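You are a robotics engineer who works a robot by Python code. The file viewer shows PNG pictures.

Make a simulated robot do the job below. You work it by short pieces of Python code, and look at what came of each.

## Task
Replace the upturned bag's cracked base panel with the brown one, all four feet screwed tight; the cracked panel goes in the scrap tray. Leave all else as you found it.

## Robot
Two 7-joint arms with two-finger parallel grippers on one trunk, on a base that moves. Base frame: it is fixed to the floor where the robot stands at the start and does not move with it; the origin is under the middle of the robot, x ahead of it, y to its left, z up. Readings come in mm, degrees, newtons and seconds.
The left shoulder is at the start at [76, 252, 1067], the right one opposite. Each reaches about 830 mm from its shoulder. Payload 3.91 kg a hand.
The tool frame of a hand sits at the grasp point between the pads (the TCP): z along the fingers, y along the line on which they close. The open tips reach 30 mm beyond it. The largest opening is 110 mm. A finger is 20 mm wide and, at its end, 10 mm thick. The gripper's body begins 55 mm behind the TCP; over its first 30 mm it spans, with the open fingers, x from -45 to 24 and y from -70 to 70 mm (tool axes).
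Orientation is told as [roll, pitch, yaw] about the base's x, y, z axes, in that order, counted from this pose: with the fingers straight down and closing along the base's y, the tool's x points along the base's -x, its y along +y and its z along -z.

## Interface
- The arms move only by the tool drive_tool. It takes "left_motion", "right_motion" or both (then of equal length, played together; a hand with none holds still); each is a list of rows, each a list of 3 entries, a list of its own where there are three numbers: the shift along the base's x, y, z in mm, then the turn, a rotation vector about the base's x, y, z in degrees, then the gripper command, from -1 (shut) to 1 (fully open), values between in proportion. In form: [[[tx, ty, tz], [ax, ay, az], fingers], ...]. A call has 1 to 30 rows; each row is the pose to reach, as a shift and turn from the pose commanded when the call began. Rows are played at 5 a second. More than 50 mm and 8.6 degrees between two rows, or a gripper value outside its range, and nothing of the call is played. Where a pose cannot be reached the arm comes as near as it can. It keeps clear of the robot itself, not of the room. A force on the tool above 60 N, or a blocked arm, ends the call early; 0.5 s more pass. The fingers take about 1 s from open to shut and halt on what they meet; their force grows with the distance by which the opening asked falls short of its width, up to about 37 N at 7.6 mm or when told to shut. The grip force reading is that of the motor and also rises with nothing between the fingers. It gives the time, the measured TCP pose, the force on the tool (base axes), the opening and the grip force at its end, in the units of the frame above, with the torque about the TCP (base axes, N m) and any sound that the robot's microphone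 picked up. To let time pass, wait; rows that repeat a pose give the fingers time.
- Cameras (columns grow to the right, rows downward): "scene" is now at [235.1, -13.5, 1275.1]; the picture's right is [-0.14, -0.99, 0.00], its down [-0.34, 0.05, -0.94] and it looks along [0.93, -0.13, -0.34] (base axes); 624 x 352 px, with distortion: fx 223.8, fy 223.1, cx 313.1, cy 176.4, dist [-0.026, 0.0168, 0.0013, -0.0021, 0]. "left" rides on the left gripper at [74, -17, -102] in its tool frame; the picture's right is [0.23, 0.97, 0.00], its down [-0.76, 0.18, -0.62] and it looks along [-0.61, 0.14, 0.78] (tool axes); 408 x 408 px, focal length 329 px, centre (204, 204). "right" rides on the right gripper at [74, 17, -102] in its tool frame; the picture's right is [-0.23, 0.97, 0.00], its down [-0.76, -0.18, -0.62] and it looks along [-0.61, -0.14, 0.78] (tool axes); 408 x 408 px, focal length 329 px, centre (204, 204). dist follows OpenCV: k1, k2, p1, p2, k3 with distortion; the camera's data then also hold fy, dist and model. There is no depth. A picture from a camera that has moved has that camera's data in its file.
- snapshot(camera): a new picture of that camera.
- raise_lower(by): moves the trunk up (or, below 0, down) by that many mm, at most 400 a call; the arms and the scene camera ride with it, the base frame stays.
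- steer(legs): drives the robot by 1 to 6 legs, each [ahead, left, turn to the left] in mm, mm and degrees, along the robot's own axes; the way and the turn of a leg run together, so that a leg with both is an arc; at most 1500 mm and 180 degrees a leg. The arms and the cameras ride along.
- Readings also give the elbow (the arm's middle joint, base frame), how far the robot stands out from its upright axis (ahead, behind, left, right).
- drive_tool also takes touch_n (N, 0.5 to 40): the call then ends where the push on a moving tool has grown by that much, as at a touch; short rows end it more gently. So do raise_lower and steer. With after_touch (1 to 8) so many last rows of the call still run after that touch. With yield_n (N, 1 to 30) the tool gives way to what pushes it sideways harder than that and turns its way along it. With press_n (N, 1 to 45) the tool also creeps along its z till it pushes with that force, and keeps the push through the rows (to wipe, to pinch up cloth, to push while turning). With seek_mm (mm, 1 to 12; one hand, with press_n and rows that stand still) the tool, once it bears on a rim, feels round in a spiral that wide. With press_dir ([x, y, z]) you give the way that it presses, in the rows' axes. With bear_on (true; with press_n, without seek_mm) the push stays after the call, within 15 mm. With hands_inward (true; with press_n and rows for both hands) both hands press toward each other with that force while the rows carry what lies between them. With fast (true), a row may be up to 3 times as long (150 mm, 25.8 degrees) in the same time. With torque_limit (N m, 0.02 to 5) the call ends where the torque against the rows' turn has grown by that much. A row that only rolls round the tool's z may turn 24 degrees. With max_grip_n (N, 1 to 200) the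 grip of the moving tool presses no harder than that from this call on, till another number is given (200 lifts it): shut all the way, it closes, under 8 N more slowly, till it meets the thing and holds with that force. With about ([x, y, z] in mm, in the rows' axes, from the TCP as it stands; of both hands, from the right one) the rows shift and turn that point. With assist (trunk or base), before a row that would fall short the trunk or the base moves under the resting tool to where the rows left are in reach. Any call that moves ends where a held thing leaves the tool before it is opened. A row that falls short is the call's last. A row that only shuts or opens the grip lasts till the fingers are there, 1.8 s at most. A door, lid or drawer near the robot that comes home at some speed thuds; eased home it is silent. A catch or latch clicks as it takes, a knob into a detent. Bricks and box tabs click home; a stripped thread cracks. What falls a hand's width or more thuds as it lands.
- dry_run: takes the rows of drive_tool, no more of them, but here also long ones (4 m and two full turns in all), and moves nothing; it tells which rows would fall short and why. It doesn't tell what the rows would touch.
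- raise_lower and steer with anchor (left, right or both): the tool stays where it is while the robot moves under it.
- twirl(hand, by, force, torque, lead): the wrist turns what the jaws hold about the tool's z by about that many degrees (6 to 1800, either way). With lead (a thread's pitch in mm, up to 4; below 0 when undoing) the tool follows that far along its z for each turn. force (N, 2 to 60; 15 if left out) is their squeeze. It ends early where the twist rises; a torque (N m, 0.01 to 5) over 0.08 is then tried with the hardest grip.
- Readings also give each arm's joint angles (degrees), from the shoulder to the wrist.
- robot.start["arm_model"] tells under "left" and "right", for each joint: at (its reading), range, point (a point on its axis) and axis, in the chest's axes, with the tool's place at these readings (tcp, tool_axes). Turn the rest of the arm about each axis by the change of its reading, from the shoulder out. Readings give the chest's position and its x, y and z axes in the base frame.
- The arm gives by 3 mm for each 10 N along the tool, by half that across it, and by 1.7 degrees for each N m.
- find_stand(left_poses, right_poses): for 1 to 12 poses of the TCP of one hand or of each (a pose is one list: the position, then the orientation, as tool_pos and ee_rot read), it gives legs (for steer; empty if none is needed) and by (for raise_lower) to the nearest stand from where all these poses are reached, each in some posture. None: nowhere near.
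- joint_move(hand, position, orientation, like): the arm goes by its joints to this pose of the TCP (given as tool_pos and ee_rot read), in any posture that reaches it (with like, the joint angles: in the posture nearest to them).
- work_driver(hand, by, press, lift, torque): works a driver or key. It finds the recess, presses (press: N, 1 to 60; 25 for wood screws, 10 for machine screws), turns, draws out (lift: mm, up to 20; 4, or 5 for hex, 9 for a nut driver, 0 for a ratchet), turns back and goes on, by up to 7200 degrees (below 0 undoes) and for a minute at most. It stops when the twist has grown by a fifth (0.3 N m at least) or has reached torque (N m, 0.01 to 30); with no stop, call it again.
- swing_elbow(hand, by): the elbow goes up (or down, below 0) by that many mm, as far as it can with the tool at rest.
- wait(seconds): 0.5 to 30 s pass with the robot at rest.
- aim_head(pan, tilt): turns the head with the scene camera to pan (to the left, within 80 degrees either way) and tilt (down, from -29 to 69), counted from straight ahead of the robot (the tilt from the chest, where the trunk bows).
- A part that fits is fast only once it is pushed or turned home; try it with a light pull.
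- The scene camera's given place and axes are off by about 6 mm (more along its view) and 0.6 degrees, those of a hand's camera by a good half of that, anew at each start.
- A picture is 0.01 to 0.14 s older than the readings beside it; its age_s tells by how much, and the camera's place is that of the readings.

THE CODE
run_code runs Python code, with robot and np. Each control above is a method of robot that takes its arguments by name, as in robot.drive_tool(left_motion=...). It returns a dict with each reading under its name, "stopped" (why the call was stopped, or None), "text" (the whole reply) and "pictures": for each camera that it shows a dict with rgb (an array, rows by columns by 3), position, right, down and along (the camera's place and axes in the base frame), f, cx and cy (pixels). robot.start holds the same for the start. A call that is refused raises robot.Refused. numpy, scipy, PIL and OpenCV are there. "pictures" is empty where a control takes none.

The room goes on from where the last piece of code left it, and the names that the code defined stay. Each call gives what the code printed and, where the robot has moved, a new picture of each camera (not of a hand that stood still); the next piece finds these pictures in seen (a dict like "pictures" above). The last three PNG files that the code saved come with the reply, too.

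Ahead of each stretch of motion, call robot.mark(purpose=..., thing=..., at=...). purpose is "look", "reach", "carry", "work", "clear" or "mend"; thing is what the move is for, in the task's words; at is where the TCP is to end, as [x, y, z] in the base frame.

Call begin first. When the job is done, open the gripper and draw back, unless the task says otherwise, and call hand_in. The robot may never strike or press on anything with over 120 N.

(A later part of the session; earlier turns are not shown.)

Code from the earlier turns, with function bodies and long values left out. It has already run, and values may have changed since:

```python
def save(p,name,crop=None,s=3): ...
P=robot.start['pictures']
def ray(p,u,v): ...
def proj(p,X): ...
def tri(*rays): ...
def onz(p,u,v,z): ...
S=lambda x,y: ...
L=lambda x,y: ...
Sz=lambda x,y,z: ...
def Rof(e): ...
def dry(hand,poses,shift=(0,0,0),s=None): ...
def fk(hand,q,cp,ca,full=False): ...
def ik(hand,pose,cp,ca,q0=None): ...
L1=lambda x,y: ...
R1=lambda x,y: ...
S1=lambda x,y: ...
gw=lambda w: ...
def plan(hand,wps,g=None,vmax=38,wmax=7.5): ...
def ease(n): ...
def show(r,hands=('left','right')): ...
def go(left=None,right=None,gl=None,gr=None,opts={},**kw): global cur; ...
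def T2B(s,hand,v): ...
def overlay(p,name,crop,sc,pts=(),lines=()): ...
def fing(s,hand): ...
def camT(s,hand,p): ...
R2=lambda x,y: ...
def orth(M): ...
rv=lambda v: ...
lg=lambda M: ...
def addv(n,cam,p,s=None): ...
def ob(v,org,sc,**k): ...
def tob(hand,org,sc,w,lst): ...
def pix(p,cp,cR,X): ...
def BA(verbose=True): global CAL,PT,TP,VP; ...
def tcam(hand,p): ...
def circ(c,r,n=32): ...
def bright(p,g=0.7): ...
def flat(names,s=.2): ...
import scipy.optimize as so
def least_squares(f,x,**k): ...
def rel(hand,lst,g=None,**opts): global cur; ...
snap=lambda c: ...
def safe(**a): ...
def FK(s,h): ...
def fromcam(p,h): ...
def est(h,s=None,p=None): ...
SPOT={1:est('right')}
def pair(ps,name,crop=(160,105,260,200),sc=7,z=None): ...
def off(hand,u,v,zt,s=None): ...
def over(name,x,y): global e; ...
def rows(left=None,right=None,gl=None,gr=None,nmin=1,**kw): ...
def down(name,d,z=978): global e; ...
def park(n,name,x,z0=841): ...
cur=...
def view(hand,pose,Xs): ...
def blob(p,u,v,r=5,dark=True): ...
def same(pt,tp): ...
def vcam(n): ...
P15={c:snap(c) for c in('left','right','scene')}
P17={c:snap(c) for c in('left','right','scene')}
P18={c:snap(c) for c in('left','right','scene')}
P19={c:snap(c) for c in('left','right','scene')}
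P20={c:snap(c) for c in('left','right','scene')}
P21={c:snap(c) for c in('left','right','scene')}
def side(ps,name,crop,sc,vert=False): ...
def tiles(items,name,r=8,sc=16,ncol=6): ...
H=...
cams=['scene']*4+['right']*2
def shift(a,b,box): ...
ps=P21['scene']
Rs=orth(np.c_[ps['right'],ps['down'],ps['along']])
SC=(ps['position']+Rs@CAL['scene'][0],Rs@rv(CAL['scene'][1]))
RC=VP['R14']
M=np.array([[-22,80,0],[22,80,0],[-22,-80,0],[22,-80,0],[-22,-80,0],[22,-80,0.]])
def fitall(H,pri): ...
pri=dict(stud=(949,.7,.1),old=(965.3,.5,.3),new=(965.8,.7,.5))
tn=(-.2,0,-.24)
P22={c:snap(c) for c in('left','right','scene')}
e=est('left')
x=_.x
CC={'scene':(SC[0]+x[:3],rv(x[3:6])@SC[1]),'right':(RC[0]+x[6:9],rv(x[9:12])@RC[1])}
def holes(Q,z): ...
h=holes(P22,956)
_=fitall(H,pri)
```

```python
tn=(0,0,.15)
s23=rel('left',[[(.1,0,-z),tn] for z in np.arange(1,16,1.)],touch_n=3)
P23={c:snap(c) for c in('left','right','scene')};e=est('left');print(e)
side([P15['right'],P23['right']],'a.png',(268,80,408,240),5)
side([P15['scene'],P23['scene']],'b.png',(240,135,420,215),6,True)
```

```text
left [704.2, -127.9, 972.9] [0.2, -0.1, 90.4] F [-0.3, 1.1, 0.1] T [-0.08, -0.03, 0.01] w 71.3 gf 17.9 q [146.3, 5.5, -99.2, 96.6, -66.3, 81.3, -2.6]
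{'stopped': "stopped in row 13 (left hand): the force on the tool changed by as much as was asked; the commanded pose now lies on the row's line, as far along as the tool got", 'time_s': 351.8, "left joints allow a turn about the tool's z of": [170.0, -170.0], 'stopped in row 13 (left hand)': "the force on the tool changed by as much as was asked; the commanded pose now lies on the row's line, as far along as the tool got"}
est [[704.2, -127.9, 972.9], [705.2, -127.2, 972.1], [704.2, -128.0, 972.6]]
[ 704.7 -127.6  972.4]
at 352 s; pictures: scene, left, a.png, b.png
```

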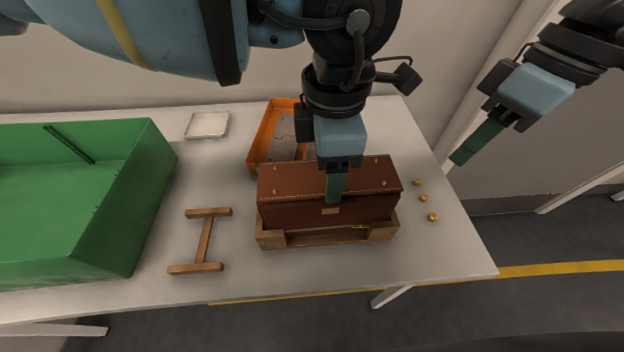

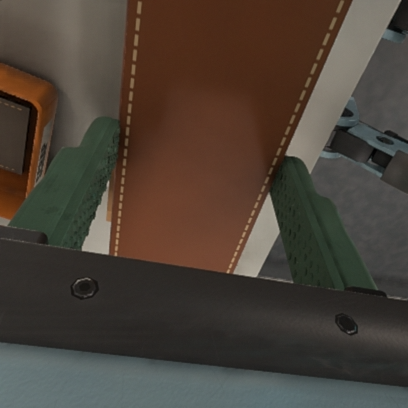

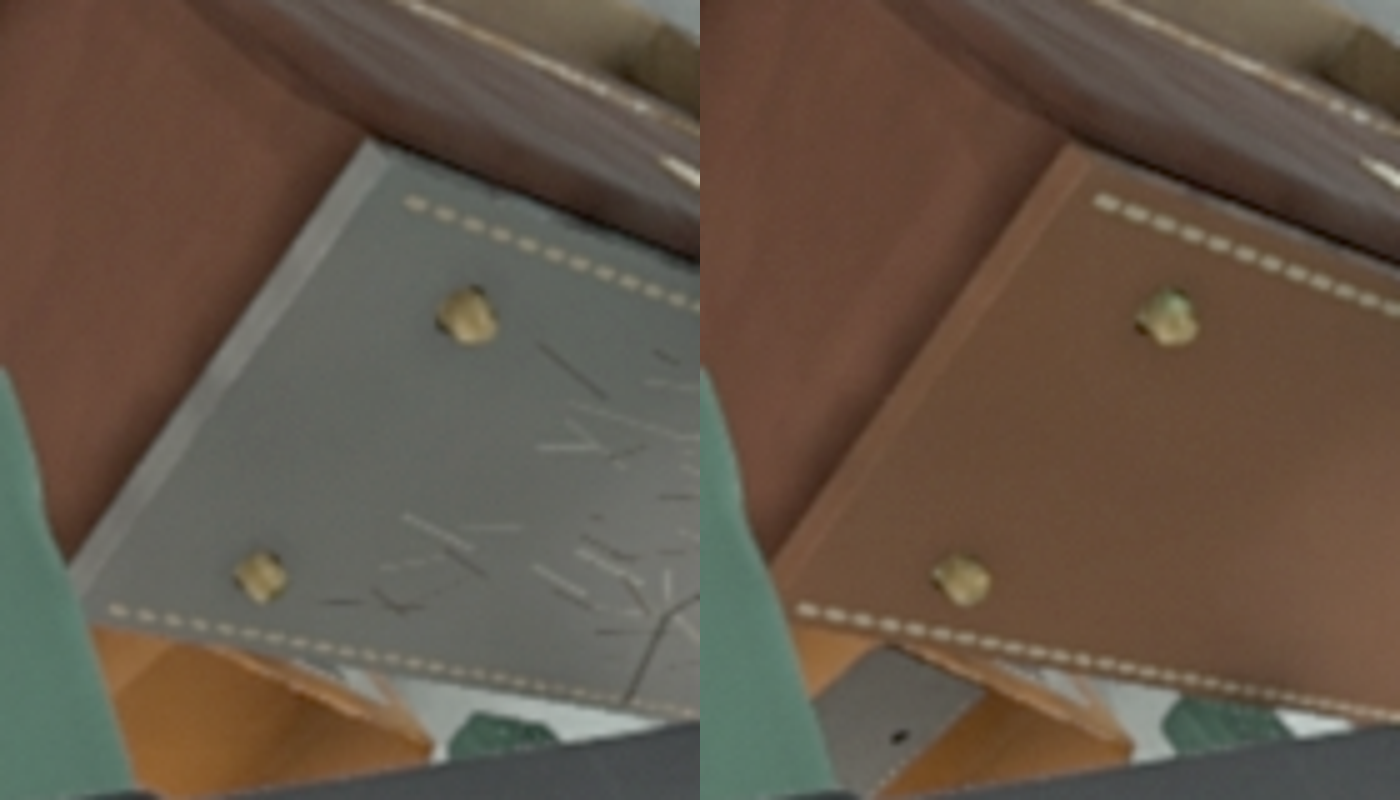

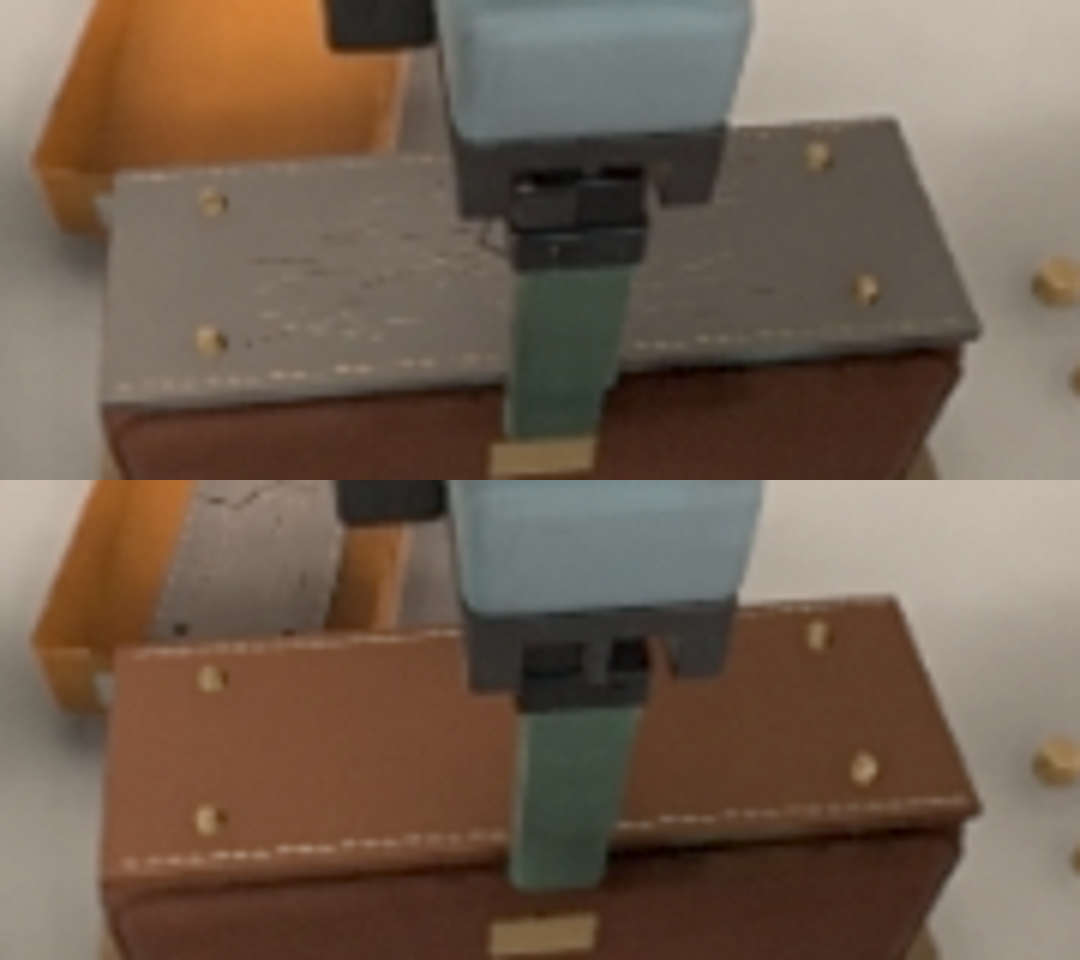

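```python
STUD=dict(zip(['nl','fl','nr','fr'],M[:4]@rv([0,0,.75]).T+[703.6,-126.4,949.3]));print(STUD)
for pose in [[690,190,1040,-20,0,-45],[690,180,1020,-10,-20,-50],[690,180,1020,0,-25,-55],[680,180,1030,-10,-25,-60]]:
    print(pose,view('left',pose,list(STUD.values())),ik('left',np.array(pose,float),np.array(cur['chest position']),cur['chest axes']))
    print(robot.dry_run(**rows(left=[[704,-127,1010,0,0,90],[700,60,1050,0,0,20],pose]))['text'])
```

```text
{'nl': array([680.6, -46.7, 949.3]), 'fl': array([724.6, -46.1, 949.3]), 'nr': array([ 682.6, -206.7,  949.3]), 'fr': array([ 726.6, -206.1,  949.3])}
[690, 190, 1040, -20, 0, -45] ([[30.0, 212.0], [59.0, 247.0], [-39.0, 248.0], [-13.0, 274.0]], array([ 651.3,  256.3, 1139.2]), np.float64(358.7619098270319)) (array([ 134.5,   60.5,  -77.9,  110.6,  -55.1,  105.1, -165.9]), np.float64(0.0), array([ 539.2,  448.4, 1111.5]))
every row is in reach
[690, 180, 1020, -10, -20, -50] ([[33.0, 188.0], [73.0, 213.0], [-18.0, 221.0], [16.0, 238.0]], array([ 624.5,  261.2, 1089.6]), np.float64(342.96405235993245)) (array([ 107.3,   65.3,  -46.2,  124.4,  -70.6,   96.9, -170. ]), np.float64(0.0), array([ 514.3,  466.5, 1044.2]))
every row is in reach
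[690, 180, 1020, 0, -25, -55] ([[19.0, 191.0], [65.0, 210.0], [-28.0, 229.0], [10.0, 240.0]], array([ 614.4,  260.7, 1079.2]), np.float64(340.2265581042629)) (array([ 103. ,   67.2,  -40.6,  130.6,  -77.8,   93.8, -172. ]), np.float64(0.0), array([ 501.8,  472.4, 1038.1]))
every row is in reach
[680, 180, 1030, -10, -25, -60] ([[90.0, 190.0], [127.0, 209.0], [53.0, 223.0], [82.0, 236.0]], array([ 626.7,  276.2, 1090.3]), np.float64(356.44826028262753)) (array([  87.1,   49.2,  -14.6,  124.9,  -73.3,  115. , -172. ]), np.float64(5.2), array([555.2, 420.2, 960.4]))
every row is in reach
at 352 s; pictures: scene
```

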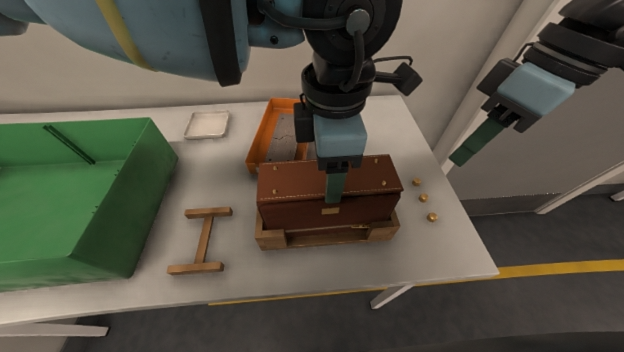

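```python
robot.mark(purpose='clear',thing='brown panel',at=[690,195,1080])
rel('left',[[(0,0,0)]],g=gw(88))
robot.mark(purpose='carry',thing='far left foot',at=[724.6,-46.1,1015])
s24=safe(left=[[704,-127,1000,0,0,90],[700,20,1060,0,0,55],[690,195,1080,0,0,10]],right=[[704,-300,1010,12,-7,38],[724.6,-46.1,1015,0,0,60]],gr=-1)
P24={c:snap(c) for c in('right','scene')};e=est('right');print(e)
def studview(p,e,name,crop=(150,0,330,200),sc=6,s=None,zb=32):
    R=Rof((s or cur)['right_ee_rot']);L=[]
    for X in STUD.values():
        x=R.T@(X-e);L+=[circ(x,2),circ(x+[0,0,3.7],3.3)]
    L+=[circ((0,0,zb),9),circ((0,0,zb-10.3),8.1)]
    overlay(bright(tcam('right',p)),name,crop,sc,lines=L)
studview(P24['right'],e,'a.png');save(bright(P24['right']),'b.png',(150,0,330,200),6)
```

```text
left [704.2, -127.9, 972.9] [0.2, -0.1, 90.4] F [0.1, -0.1, 0.0] T [0.03, 0.03, 0.0] w 88.2 gf 0.0 q [146.3, 5.5, -99.2, 96.6, -66.3, 81.3, -2.6]
{'stopped': None, 'time_s': 352.3, "left joints allow a turn about the tool's z of": [170.0, -170.0]}
left [690.3, 195.0, 1080.0] [0.0, 0.0, 10.1] F [0.2, 0.3, 0.2] T [0.03, 0.01, 0.02] w 88.2 gf 0.0 q [144.6, 57.2, -79.1, 115.4, -64.7, 110.7, -106.0]
right [724.8, -45.9, 1015.0] [0.0, 0.0, 60.0] F [-0.2, -0.1, -0.9] T [-0.01, 0.01, -0.04] w 16.8 gf 17.7 q [132.8, 7.1, -78.6, 92.3, -78.6, 102.1, -152.4]
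{'stopped': None, 'time_s': 355.8, "left joints allow a turn about the tool's z of": [60.0, -280.0], "right joints allow a turn about the tool's z of": [340.0, -20.0]}
est [[724.8, -45.9, 1015.0], [726.7, -44.6, 1013.4], [725.7, -45.8, 1014.2]]
[ 726.   -45.2 1014. ]
at 356 s; pictures: scene, right, left, a.png, b.png
```

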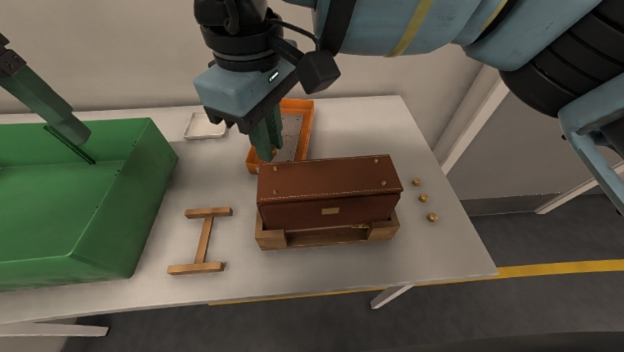

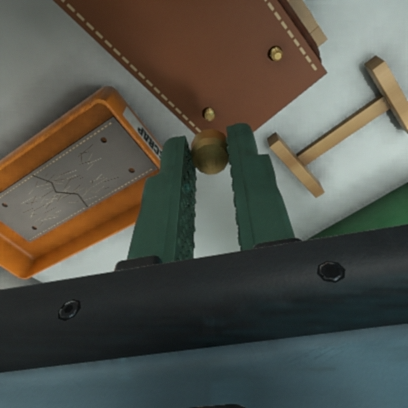

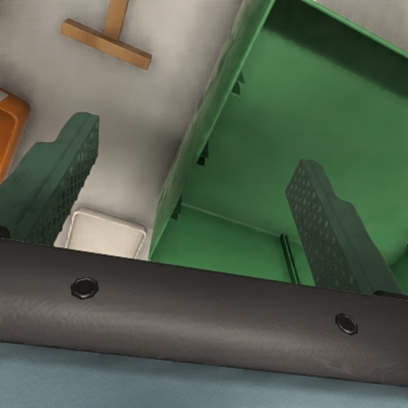

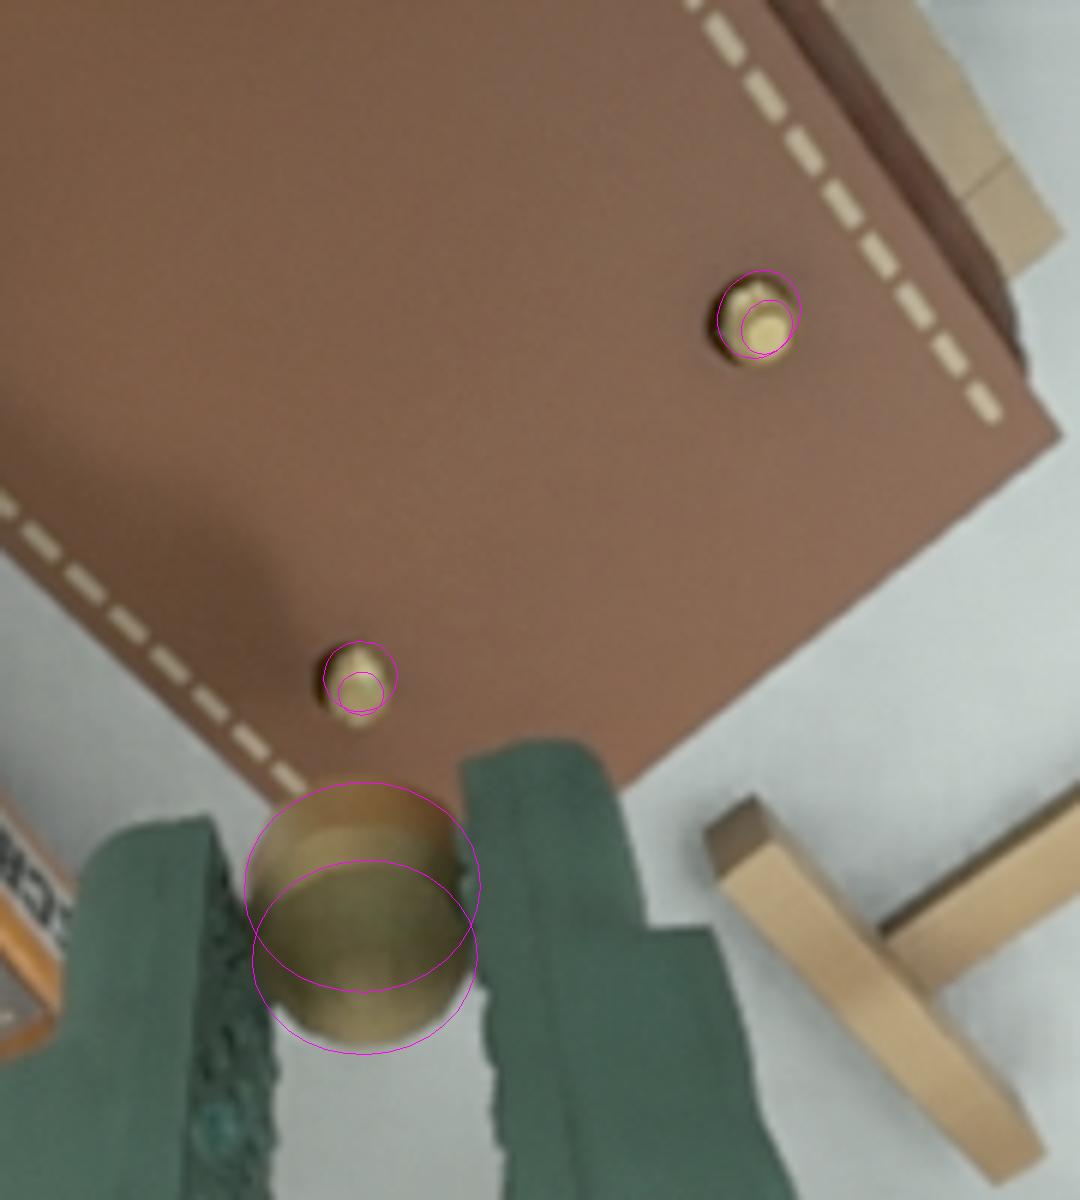

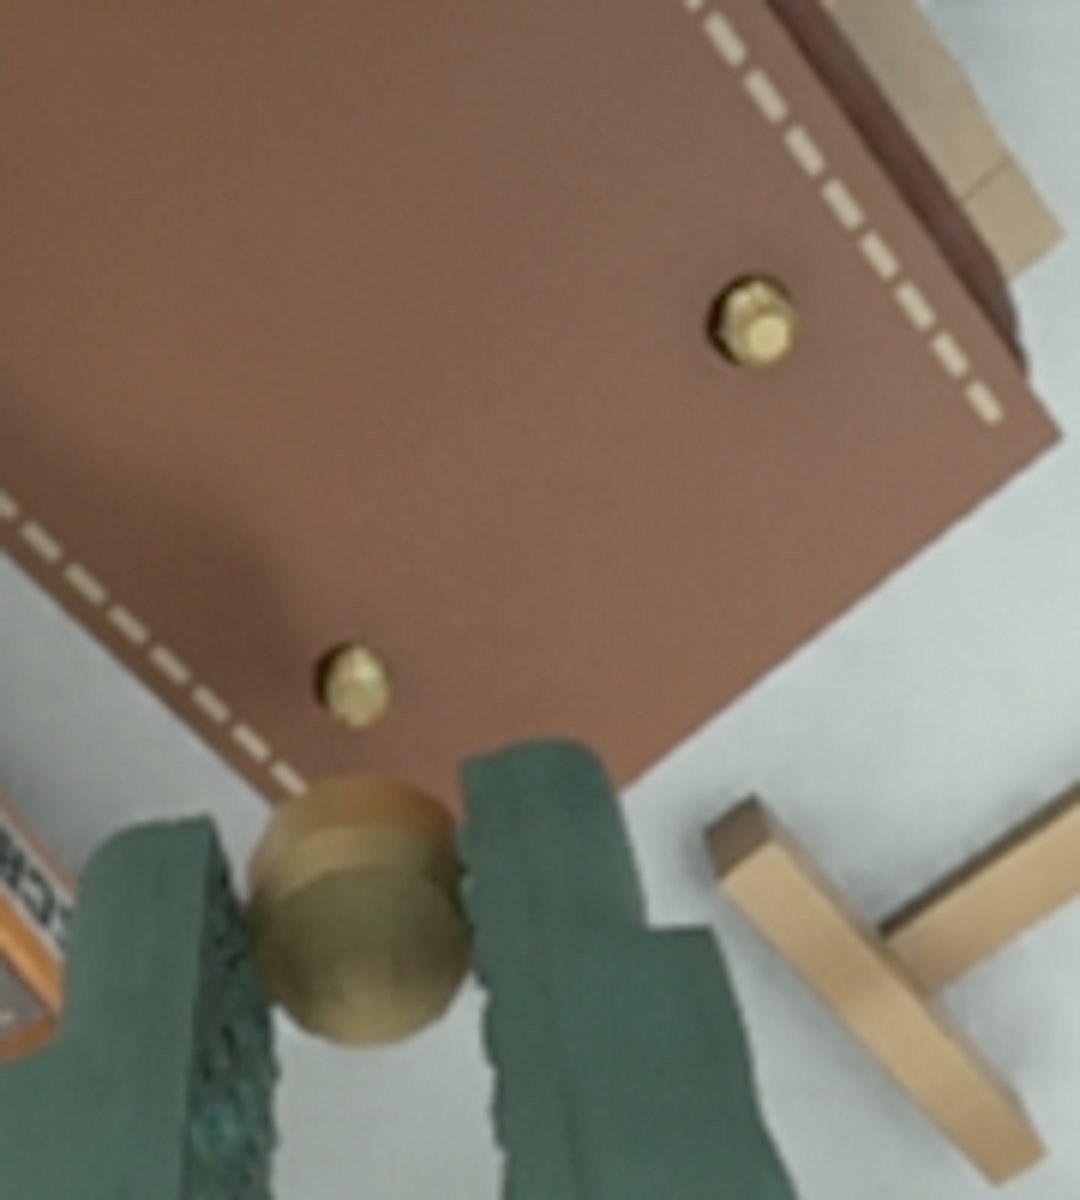

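```python
TC=tcam('right',P['right'])
def two(a,b):
    z=so.brentq(lambda z:np.linalg.norm(onz(TC,*a,z)-onz(TC,*b,z))-44,0,150);return onz(TC,*a,z),onz(TC,*b,z)
a,b=(150+360/6,705/6),(150+767/6,334/6)
print(two(a,b))
zs=e[2]-949.8;X=onz(TC,*a,zs);Y=onz(TC,*b,zs);print(X,Y);DV=Y-X
d=Rof(cur['right_ee_rot'])@(X-[.4,0,0]);print(d)
robot.mark(purpose='carry',thing='far left foot',at=[e[0]+d[0],e[1]+d[1],981])
rel('right',[[(d[0]*.8,d[1]*.8,-z)] for z in(8,19,26,29)])
e=est('right');print(e);p=snap('right');studview(p,e,'a.png')
```

```text
(array([ 1.2,  0.6, 62.8]), array([24. , 38.3, 62.8]))
[ 0.6  0.5 64.2] [23.6 38.5 64.2]
[ -0.6   0.1 -64.2]
right [724.5, -46.1, 984.5] [0.0, 0.0, 60.0] F [-0.6, -0.2, -0.6] T [0.04, 0.03, -0.01] w 16.8 gf 17.8 q [130.2, 7.7, -80.4, 94.5, -81.1, 100.0, -151.6]
{'stopped': None, 'time_s': 356.9, "right joints allow a turn about the tool's z of": [340.0, -20.0]}
est [[724.5, -46.1, 984.5], [726.0, -45.0, 985.0], [723.0, -45.9, 985.0]]
[724.9 -45.5 984.9]
at 357 s; pictures: scene, right, a.png
```

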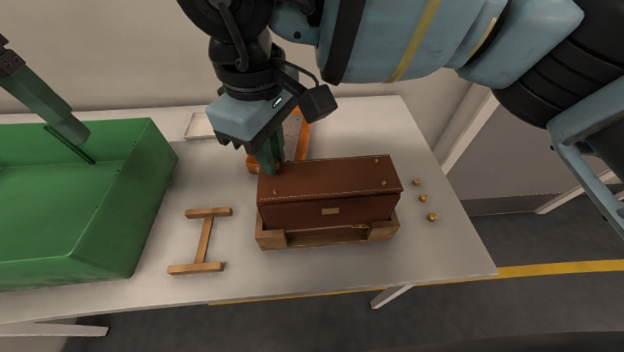

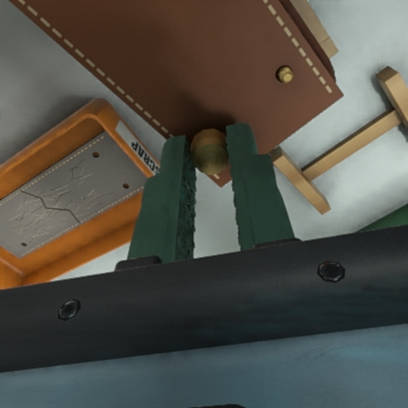

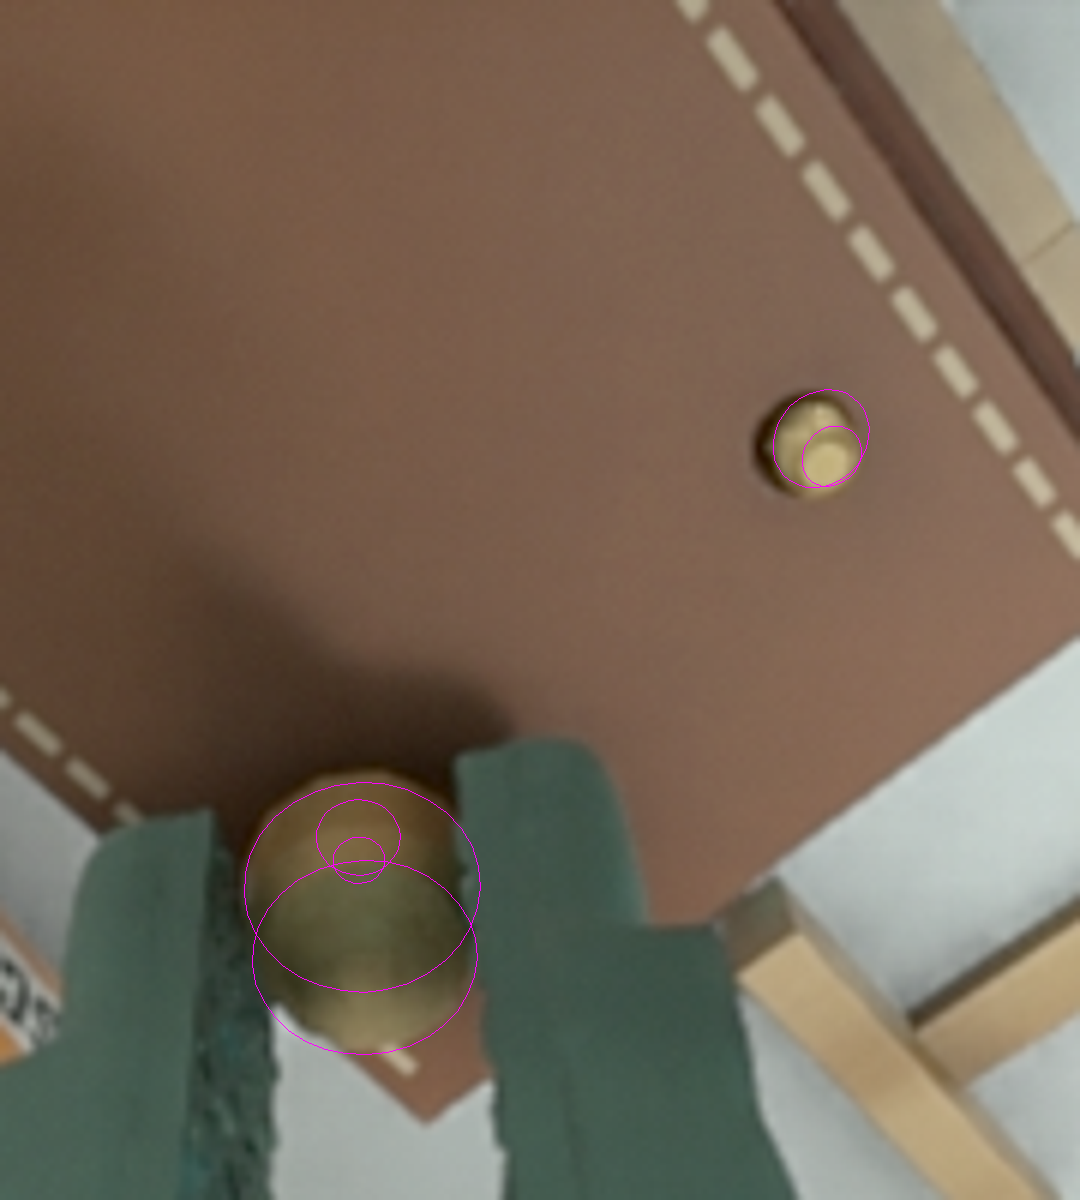

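```python
Y=onz(TC,150+826/6,464/6,e[2]-949.8);print(Y-DV)
r=rel('right',[[(0,0,-z)] for z in np.arange(1,10,1.)],touch_n=2.5)
e=est('right');print(e);p=snap('right');studview(p,e,'a.png')
```

```text
[ 0.  -0.7 35.1]
right [725.4, -46.0, 982.8] [0.1, 0.0, 60.0] F [0.3, 0.3, 0.8] T [-0.02, -0.01, 0.0] w 16.8 gf 17.5 q [129.9, 7.7, -80.5, 94.7, -81.3, 99.8, -151.6]
{'stopped': "stopped in row 5 (right hand): the force on the tool changed by as much as was asked; the commanded pose now lies on the row's line, as far along as the tool got", 'time_s': 358.5, "right joints allow a turn about the tool's z of": [340.0, -20.0], 'stopped in row 5 (right hand)': "the force on the tool changed by as much as was asked; the commanded pose now lies on the row's line, as far along as the tool got"}
est [[725.4, -46.0, 982.8], [725.5, -44.5, 982.3], [724.6, -45.6, 983.8]]
[725.2 -45.2 982.8]
at 358 s; pictures: scene, right, a.png
```

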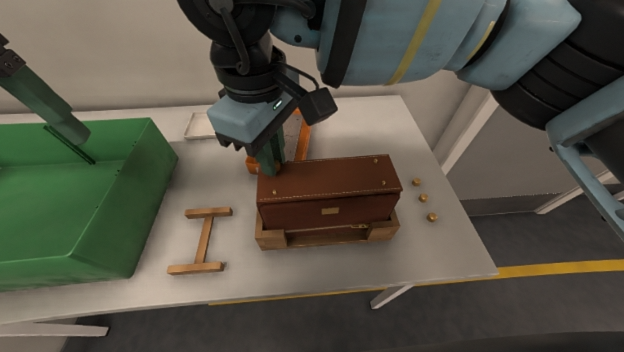

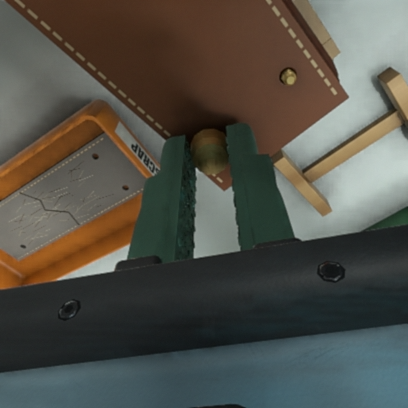

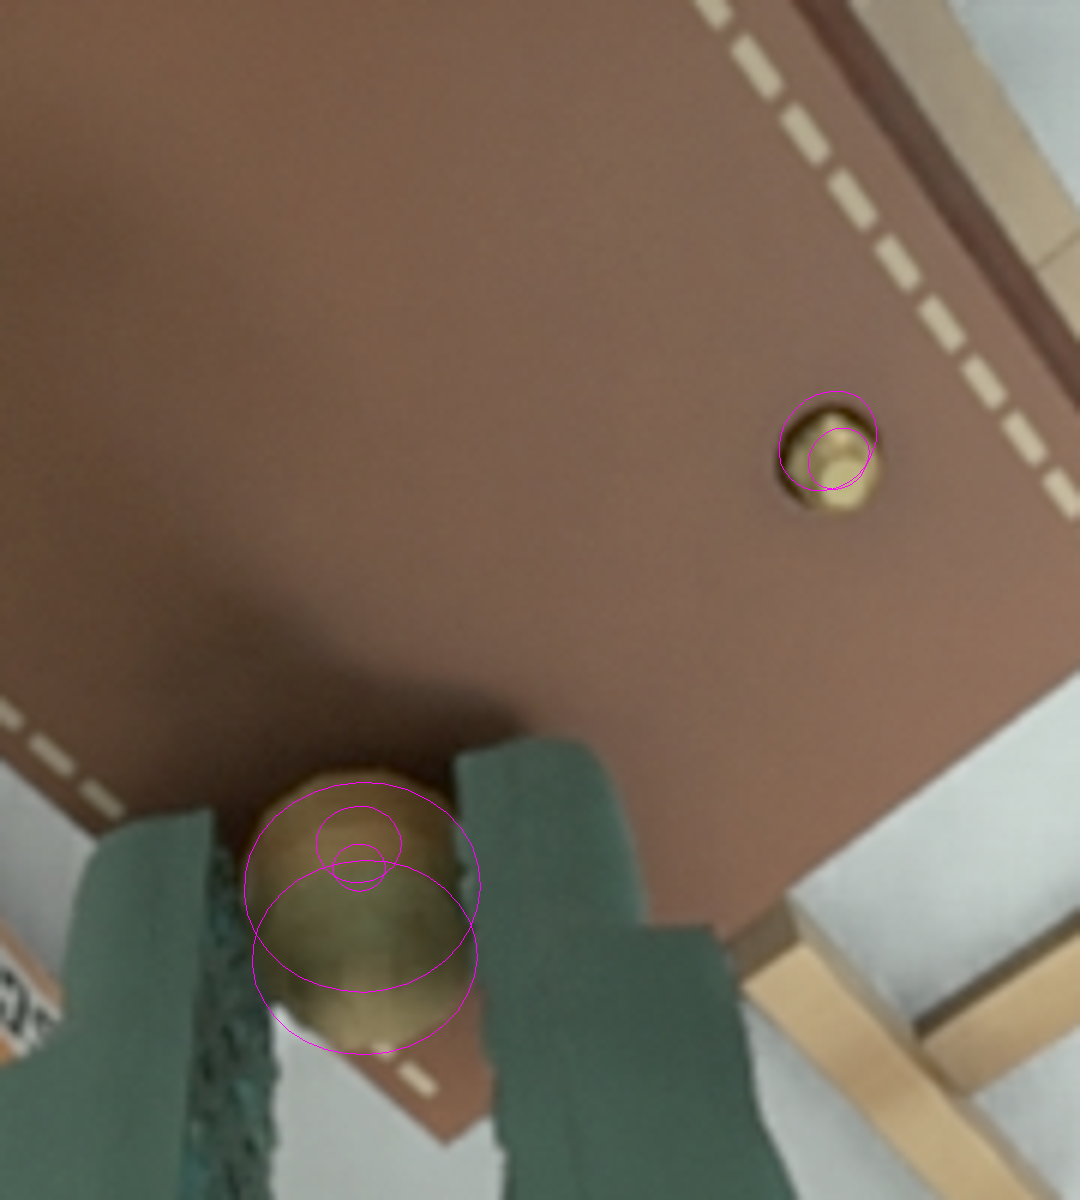

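```python
def startthread(name,deg=270,n=15):
    global e
    robot.mark(purpose='work',thing=name,at=[e[0],e[1],978])
    m=[[[0,0,0],[0,0,-deg*(i+1)/n],-1] for i in range(n)]
    t=robot.dry_run(right_motion=m)['text'];print(t);assert 'every row' in t
    r=rel('right',m,press_n=4,torque_limit=0.15)
    e=est('right');print(e);studview(snap('right'),e,'a.png',(120,60,320,260));return r
r=startthread('far left foot')
```

```text
every row is in reach
right [724.0, -45.7, 981.5] [0.1, 0.3, 149.9] F [0.5, 0.2, 3.3] T [0.03, -0.02, 0.02] w 16.8 gf 17.5 q [142.2, 8.2, -94.5, 94.8, -70.5, 87.1, 115.6]
{'stopped': None, 'time_s': 362.1, "right joints allow a turn about the tool's z of": [70.0, -290.0]}
est [[724.0, -45.7, 981.5], [725.4, -44.6, 981.8], [724.2, -46.1, 982.5]]
[724.8 -45.2 981.9]
at 362 s; pictures: scene, right, a.png
```

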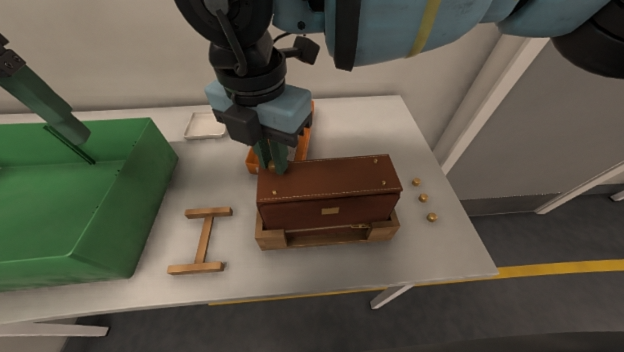

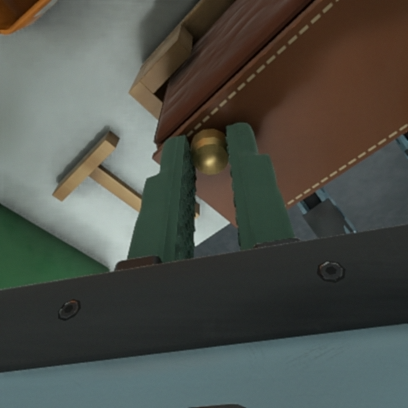

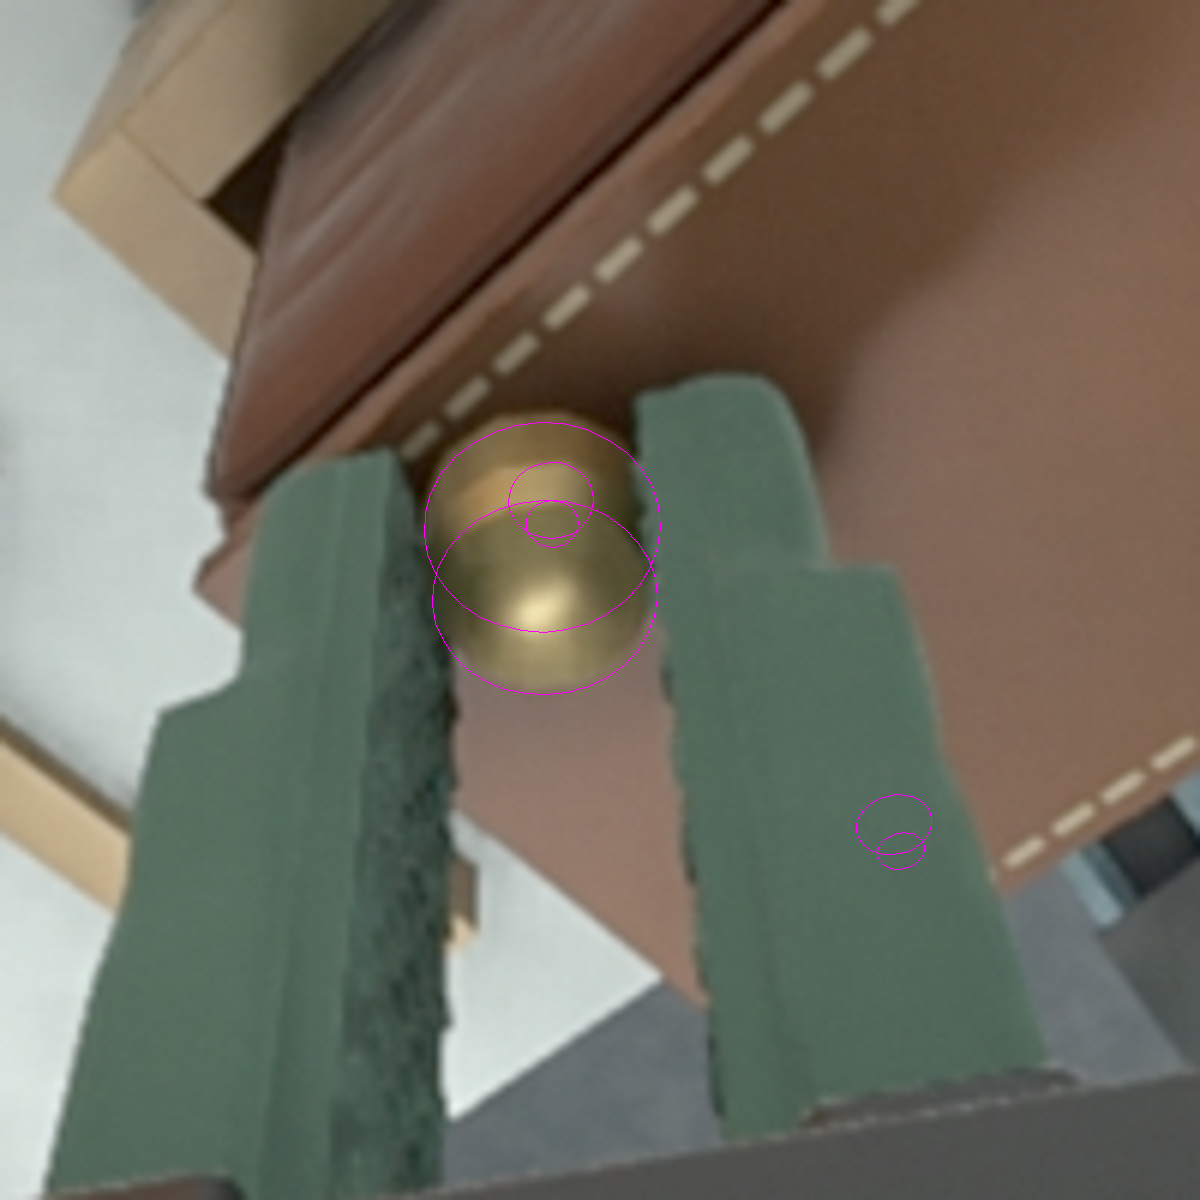

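```python
r=rel('right',[[(0,0,1.2)],[(0,0,2.4)],[(0,0,2.4)],[(0,0,2.4)]]);print(r.get('right_mean force'));e=est('right');print(e)
```

```text
right [724.0, -46.0, 981.5] [0.2, 0.3, 150.1] F [-0.5, 0.0, -2.7] T [0.01, -0.01, -0.02] w 16.8 gf 18.2 q [142.2, 8.2, -94.5, 94.8, -70.4, 87.2, 115.3]
{'stopped': None, 'time_s': 362.9, "right joints allow a turn about the tool's z of": [70.0, -290.0]}
[0.15, 0.34, -2.07]
est [[724.0, -46.0, 981.5], [725.4, -44.9, 981.7], [725.3, -46.5, 982.7]]
[725.  -45.6 981.9]
at 363 s; pictures: scene
```

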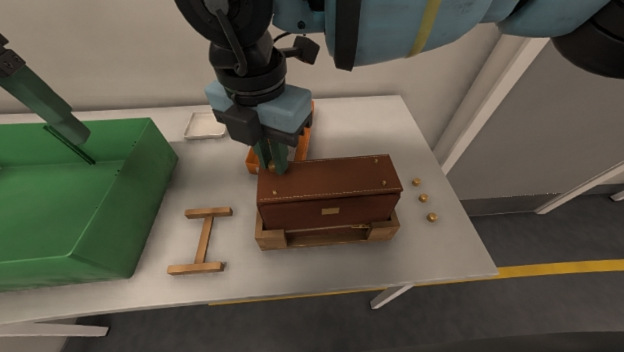

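```python
rel('right',[[(0,0,-1.0)]])
cur=robot.twirl(hand='right',by=1800,force=20,torque=0.3,lead=0.8);show(cur,['right']);print(cur['right_elbow'],cur['chest position'])
e=est('right');print(e);studview(snap('right'),e,'a.png',(120,60,320,260),zb=e[2]-945.6)
```

```text
right [724.0, -46.1, 981.5] [0.1, 0.3, 150.2] F [-0.1, -0.3, -0.8] T [-0.01, 0.02, 0.0] w 16.8 gf 17.5 q [142.1, 8.2, -94.5, 94.8, -70.5, 87.2, 115.3]
{'stopped': None, 'time_s': 363.3, "right joints allow a turn about the tool's z of": [70.0, -290.0]}
right [726.2, -46.1, 980.8] [0.1, -0.9, -144.6] F [-0.1, -0.2, -0.1] T [0.0, -0.03, 0.01] w 27.4 gf 0.1 q [124.9, 6.5, -75.2, 93.9, -85.3, 105.5, 53.3]
{'stopped': 'it turns too hard, or the strokes slip, at about 0.25 N m', 'time_s': 422.5, 'fingers rolled': 1235.0, 'strokes': 10}
[689.1, -340.1, 1092.3] [340.4, -79.4, 1075.8]
est [[726.2, -46.1, 980.8], [726.8, -45.5, 980.3], [725.3, -46.9, 980.7]]
[726.3 -46.  980.5]
at 423 s; pictures: scene, right, a.png
```

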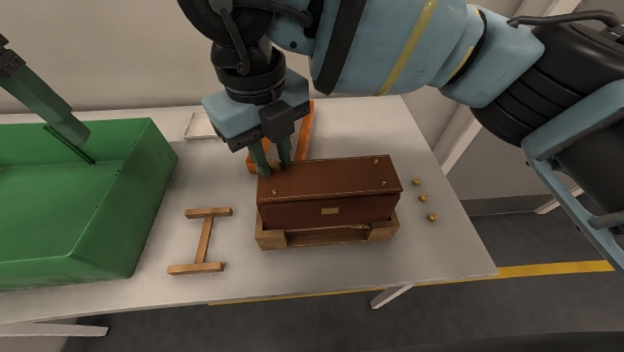

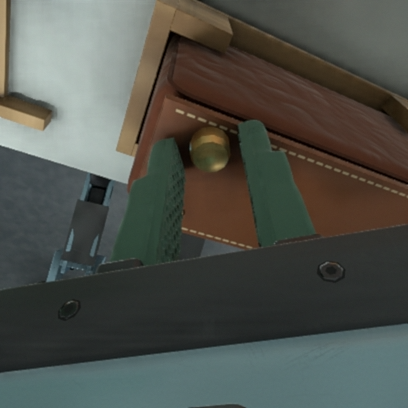

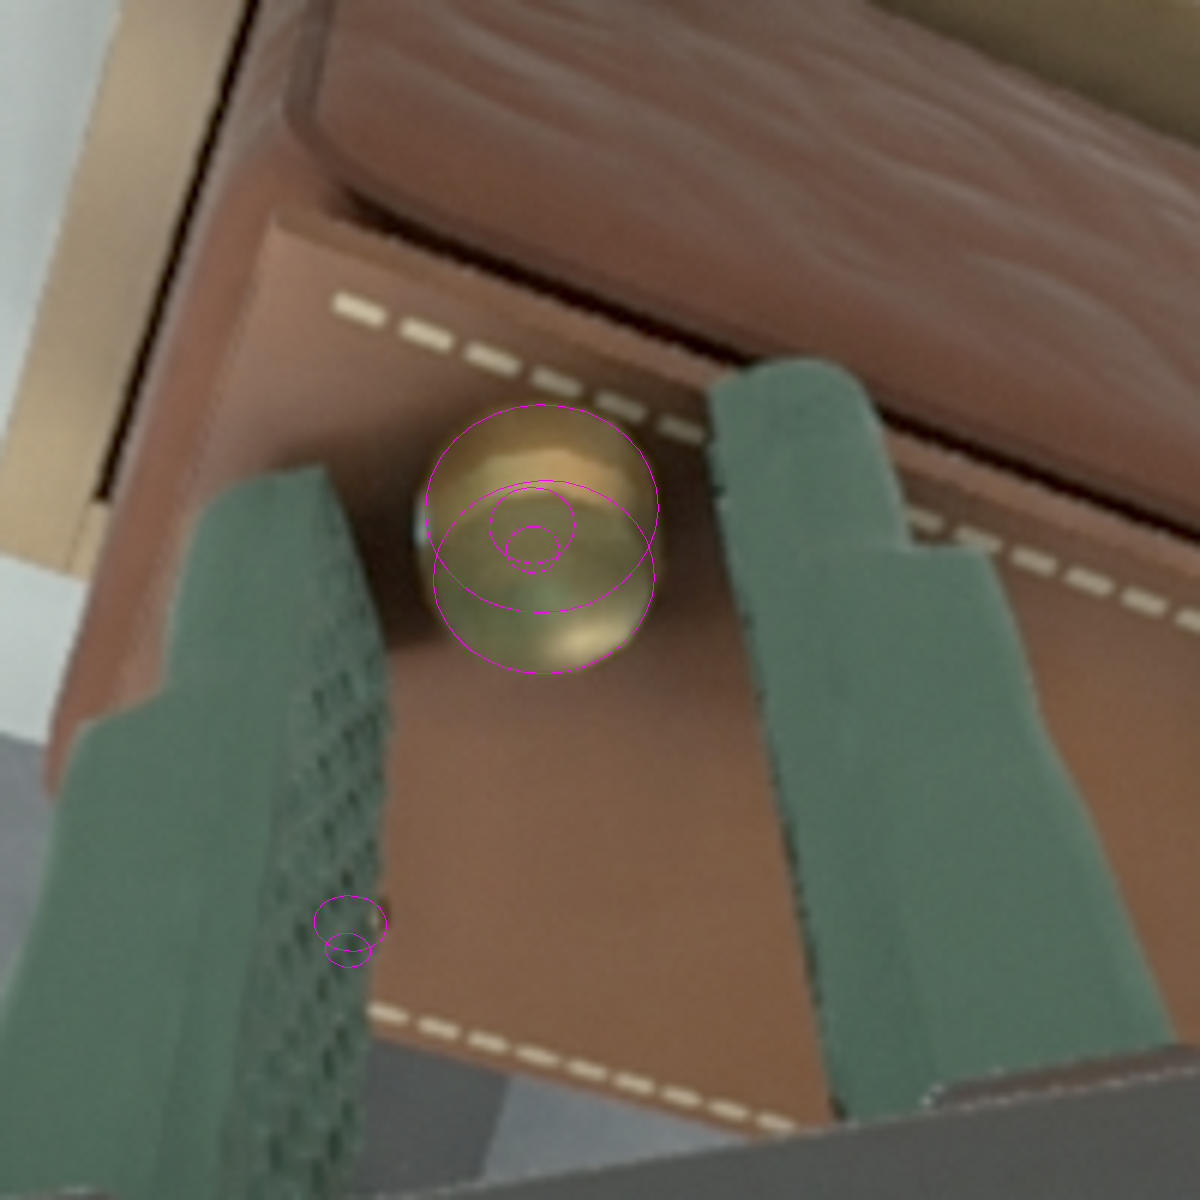

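```python
print(SPOT)
def fetch(n,name):
    global e
    p=cur['right_tool_pos'];o=cur['right_ee_rot'];X=SPOT[n];assert -175<o[2]<60
    robot.mark(purpose='reach',thing=name,at=[X[0],X[1],832])
    safe(right=[[p[0],p[1],p[2]+22,0,0,o[2]],[(p[0]+2*X[0])/3,-290,1020,0,0,o[2]*.2],[X[0],-338,985,0,0,0],[X[0],X[1],900,0,0,0],[X[0],X[1],847,0,0,0]],gr=gw(30))
    e=est('right');print(e);pair([snap('right')],'b.png',(150,85,270,200),8,z=[e[2]-810.2])
fetch(1,'near right foot')
```

```text
{1: array([ 778.9, -344.2,  831.9]), 2: array([ 735.3, -344.2,  830.7]), 3: array([ 689.4, -343.7,  832.6])}
right [779.4, -343.1, 848.1] [-0.1, 0.1, 0.0] F [0.7, 0.4, -0.5] T [-0.01, 0.0, -0.04] w 30.3 gf 0.0 q [116.1, 53.1, -87.2, 108.5, -94.0, 89.3, -124.5]
{'stopped': None, 'time_s': 428.9, "right joints allow a turn about the tool's z of": [290.0, -40.0]}
est [[779.4, -343.1, 848.1], [780.1, -342.6, 847.4], [778.8, -344.1, 848.4]]
[ 779.6 -343.1  847.8]
at 429 s; pictures: scene, right, b.png
```

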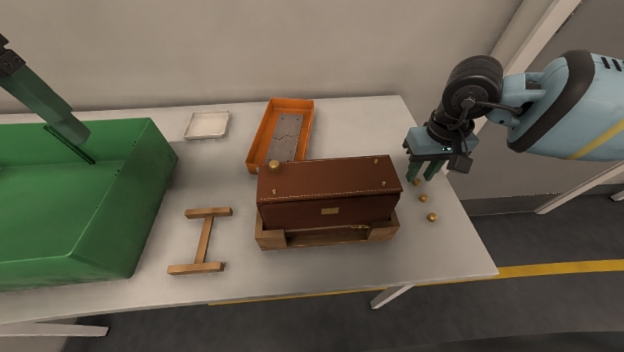

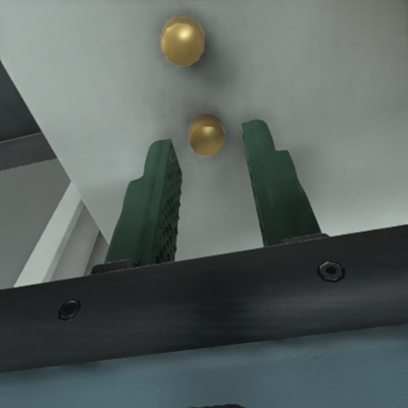

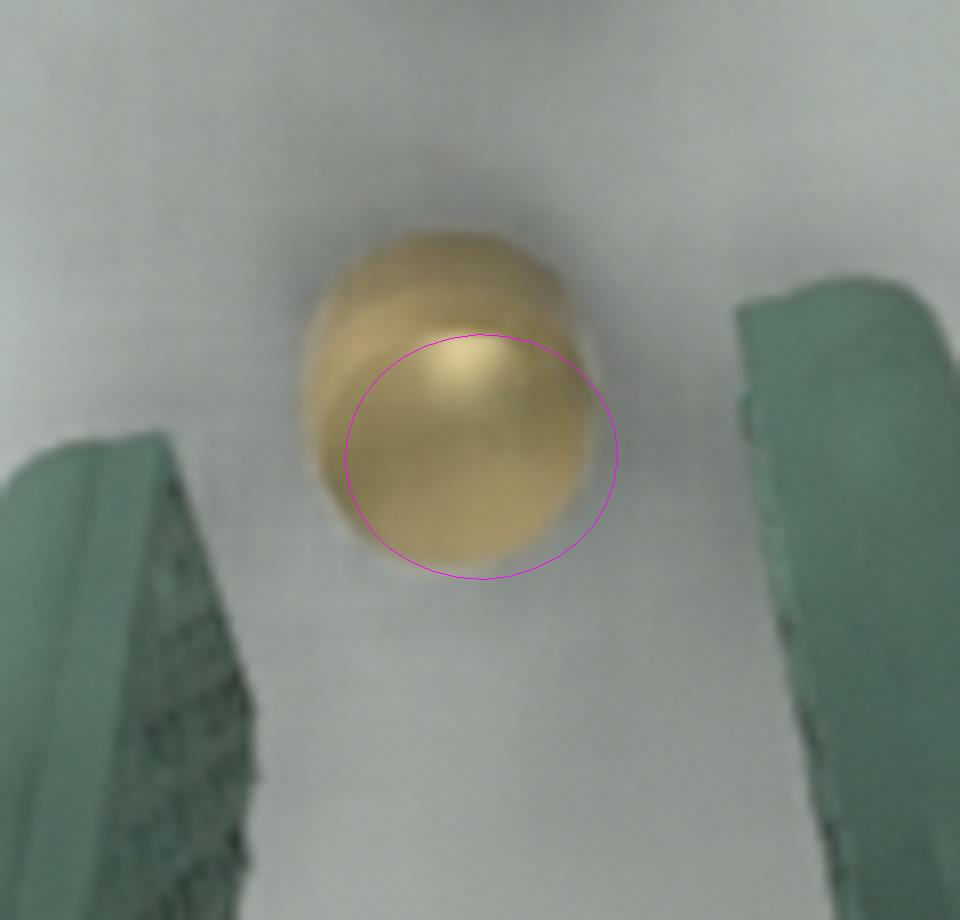

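```python
def pick(name,uv,key,yaw=50):
    global e,ZB
    d=off('right',150+uv[0]/8,85+uv[1]/8,e[2]-810.2)*.8;print(d);h=832-e[2]
    rel('right',[[(d[0],d[1],h*k)] for k in(.25,.7,1)])
    assert np.linalg.norm(cur['right_wrist_force'])<3
    rel('right',[[(0,0,0)]],g=-1,max_grip_n=20)
    e=est('right');ZB=e[2]-800;print('zb',ZB);pair([snap('right')],'c.png',z=[ZB-10.2])
    assert 15.5<cur['right_grip_width']<18.5
    X=STUD[key];p=cur['right_tool_pos']
    robot.mark(purpose='carry',thing=name,at=[X[0],X[1],982])
    safe(right=[[p[0],p[1],900,0,0,0],[p[0],-332,995,0,0,yaw*.25],[X[0],X[1]-35,1028,0,0,yaw*.9],[X[0],X[1],1014,0,0,yaw]],gr=-1)
    e=est('right');print(e);p=snap('right');studview(p,e,'a.png',(120,20,320,200),zb=ZB);save(bright(p),'b.png',(120,20,320,200),6);return p
Ph=pick('near right foot',(452,448),'nr')
```

```text
[ -1.   -1.2 -30.1]
right [778.1, -345.4, 830.8] [-0.1, 0.1, 0.0] F [-0.1, 0.7, -0.6] T [-0.01, 0.02, 0.02] w 30.3 gf 0.0 q [114.3, 53.3, -87.8, 108.5, -95.7, 87.6, -124.6]
{'stopped': None, 'time_s': 429.9, "right joints allow a turn about the tool's z of": [300.0, -40.0]}
right [778.1, -345.4, 830.6] [-0.1, 0.1, 0.0] F [0.0, -0.7, -0.4] T [-0.03, 0.0, 0.01] w 17.5 gf 17.2 q [114.3, 53.3, -87.8, 108.5, -95.7, 87.6, -124.6]
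{'stopped': None, 'time_s': 430.8, "right joints allow a turn about the tool's z of": [300.0, -40.0]}
est [[778.1, -345.4, 830.6], [778.9, -343.8, 830.7], [778.2, -345.6, 830.8]]
zb 30.712331341554773
right [682.3, -206.3, 1014.8] [0.2, 0.2, 50.1] F [-0.2, -0.5, -0.8] T [0.0, -0.02, -0.01] w 17.5 gf 17.1 q [134.5, 36.0, -78.0, 119.4, -71.3, 101.5, -143.6]
{'stopped': None, 'time_s': 433.6, "right joints allow a turn about the tool's z of": [330.0, -30.0]}
est [[682.3, -206.3, 1014.8], [681.8, -205.2, 1014.5], [681.3, -206.4, 1015.0]]
[ 681.8 -205.8 1014.7]
at 434 s; pictures: scene, right, c.png, a.png, b.png
```

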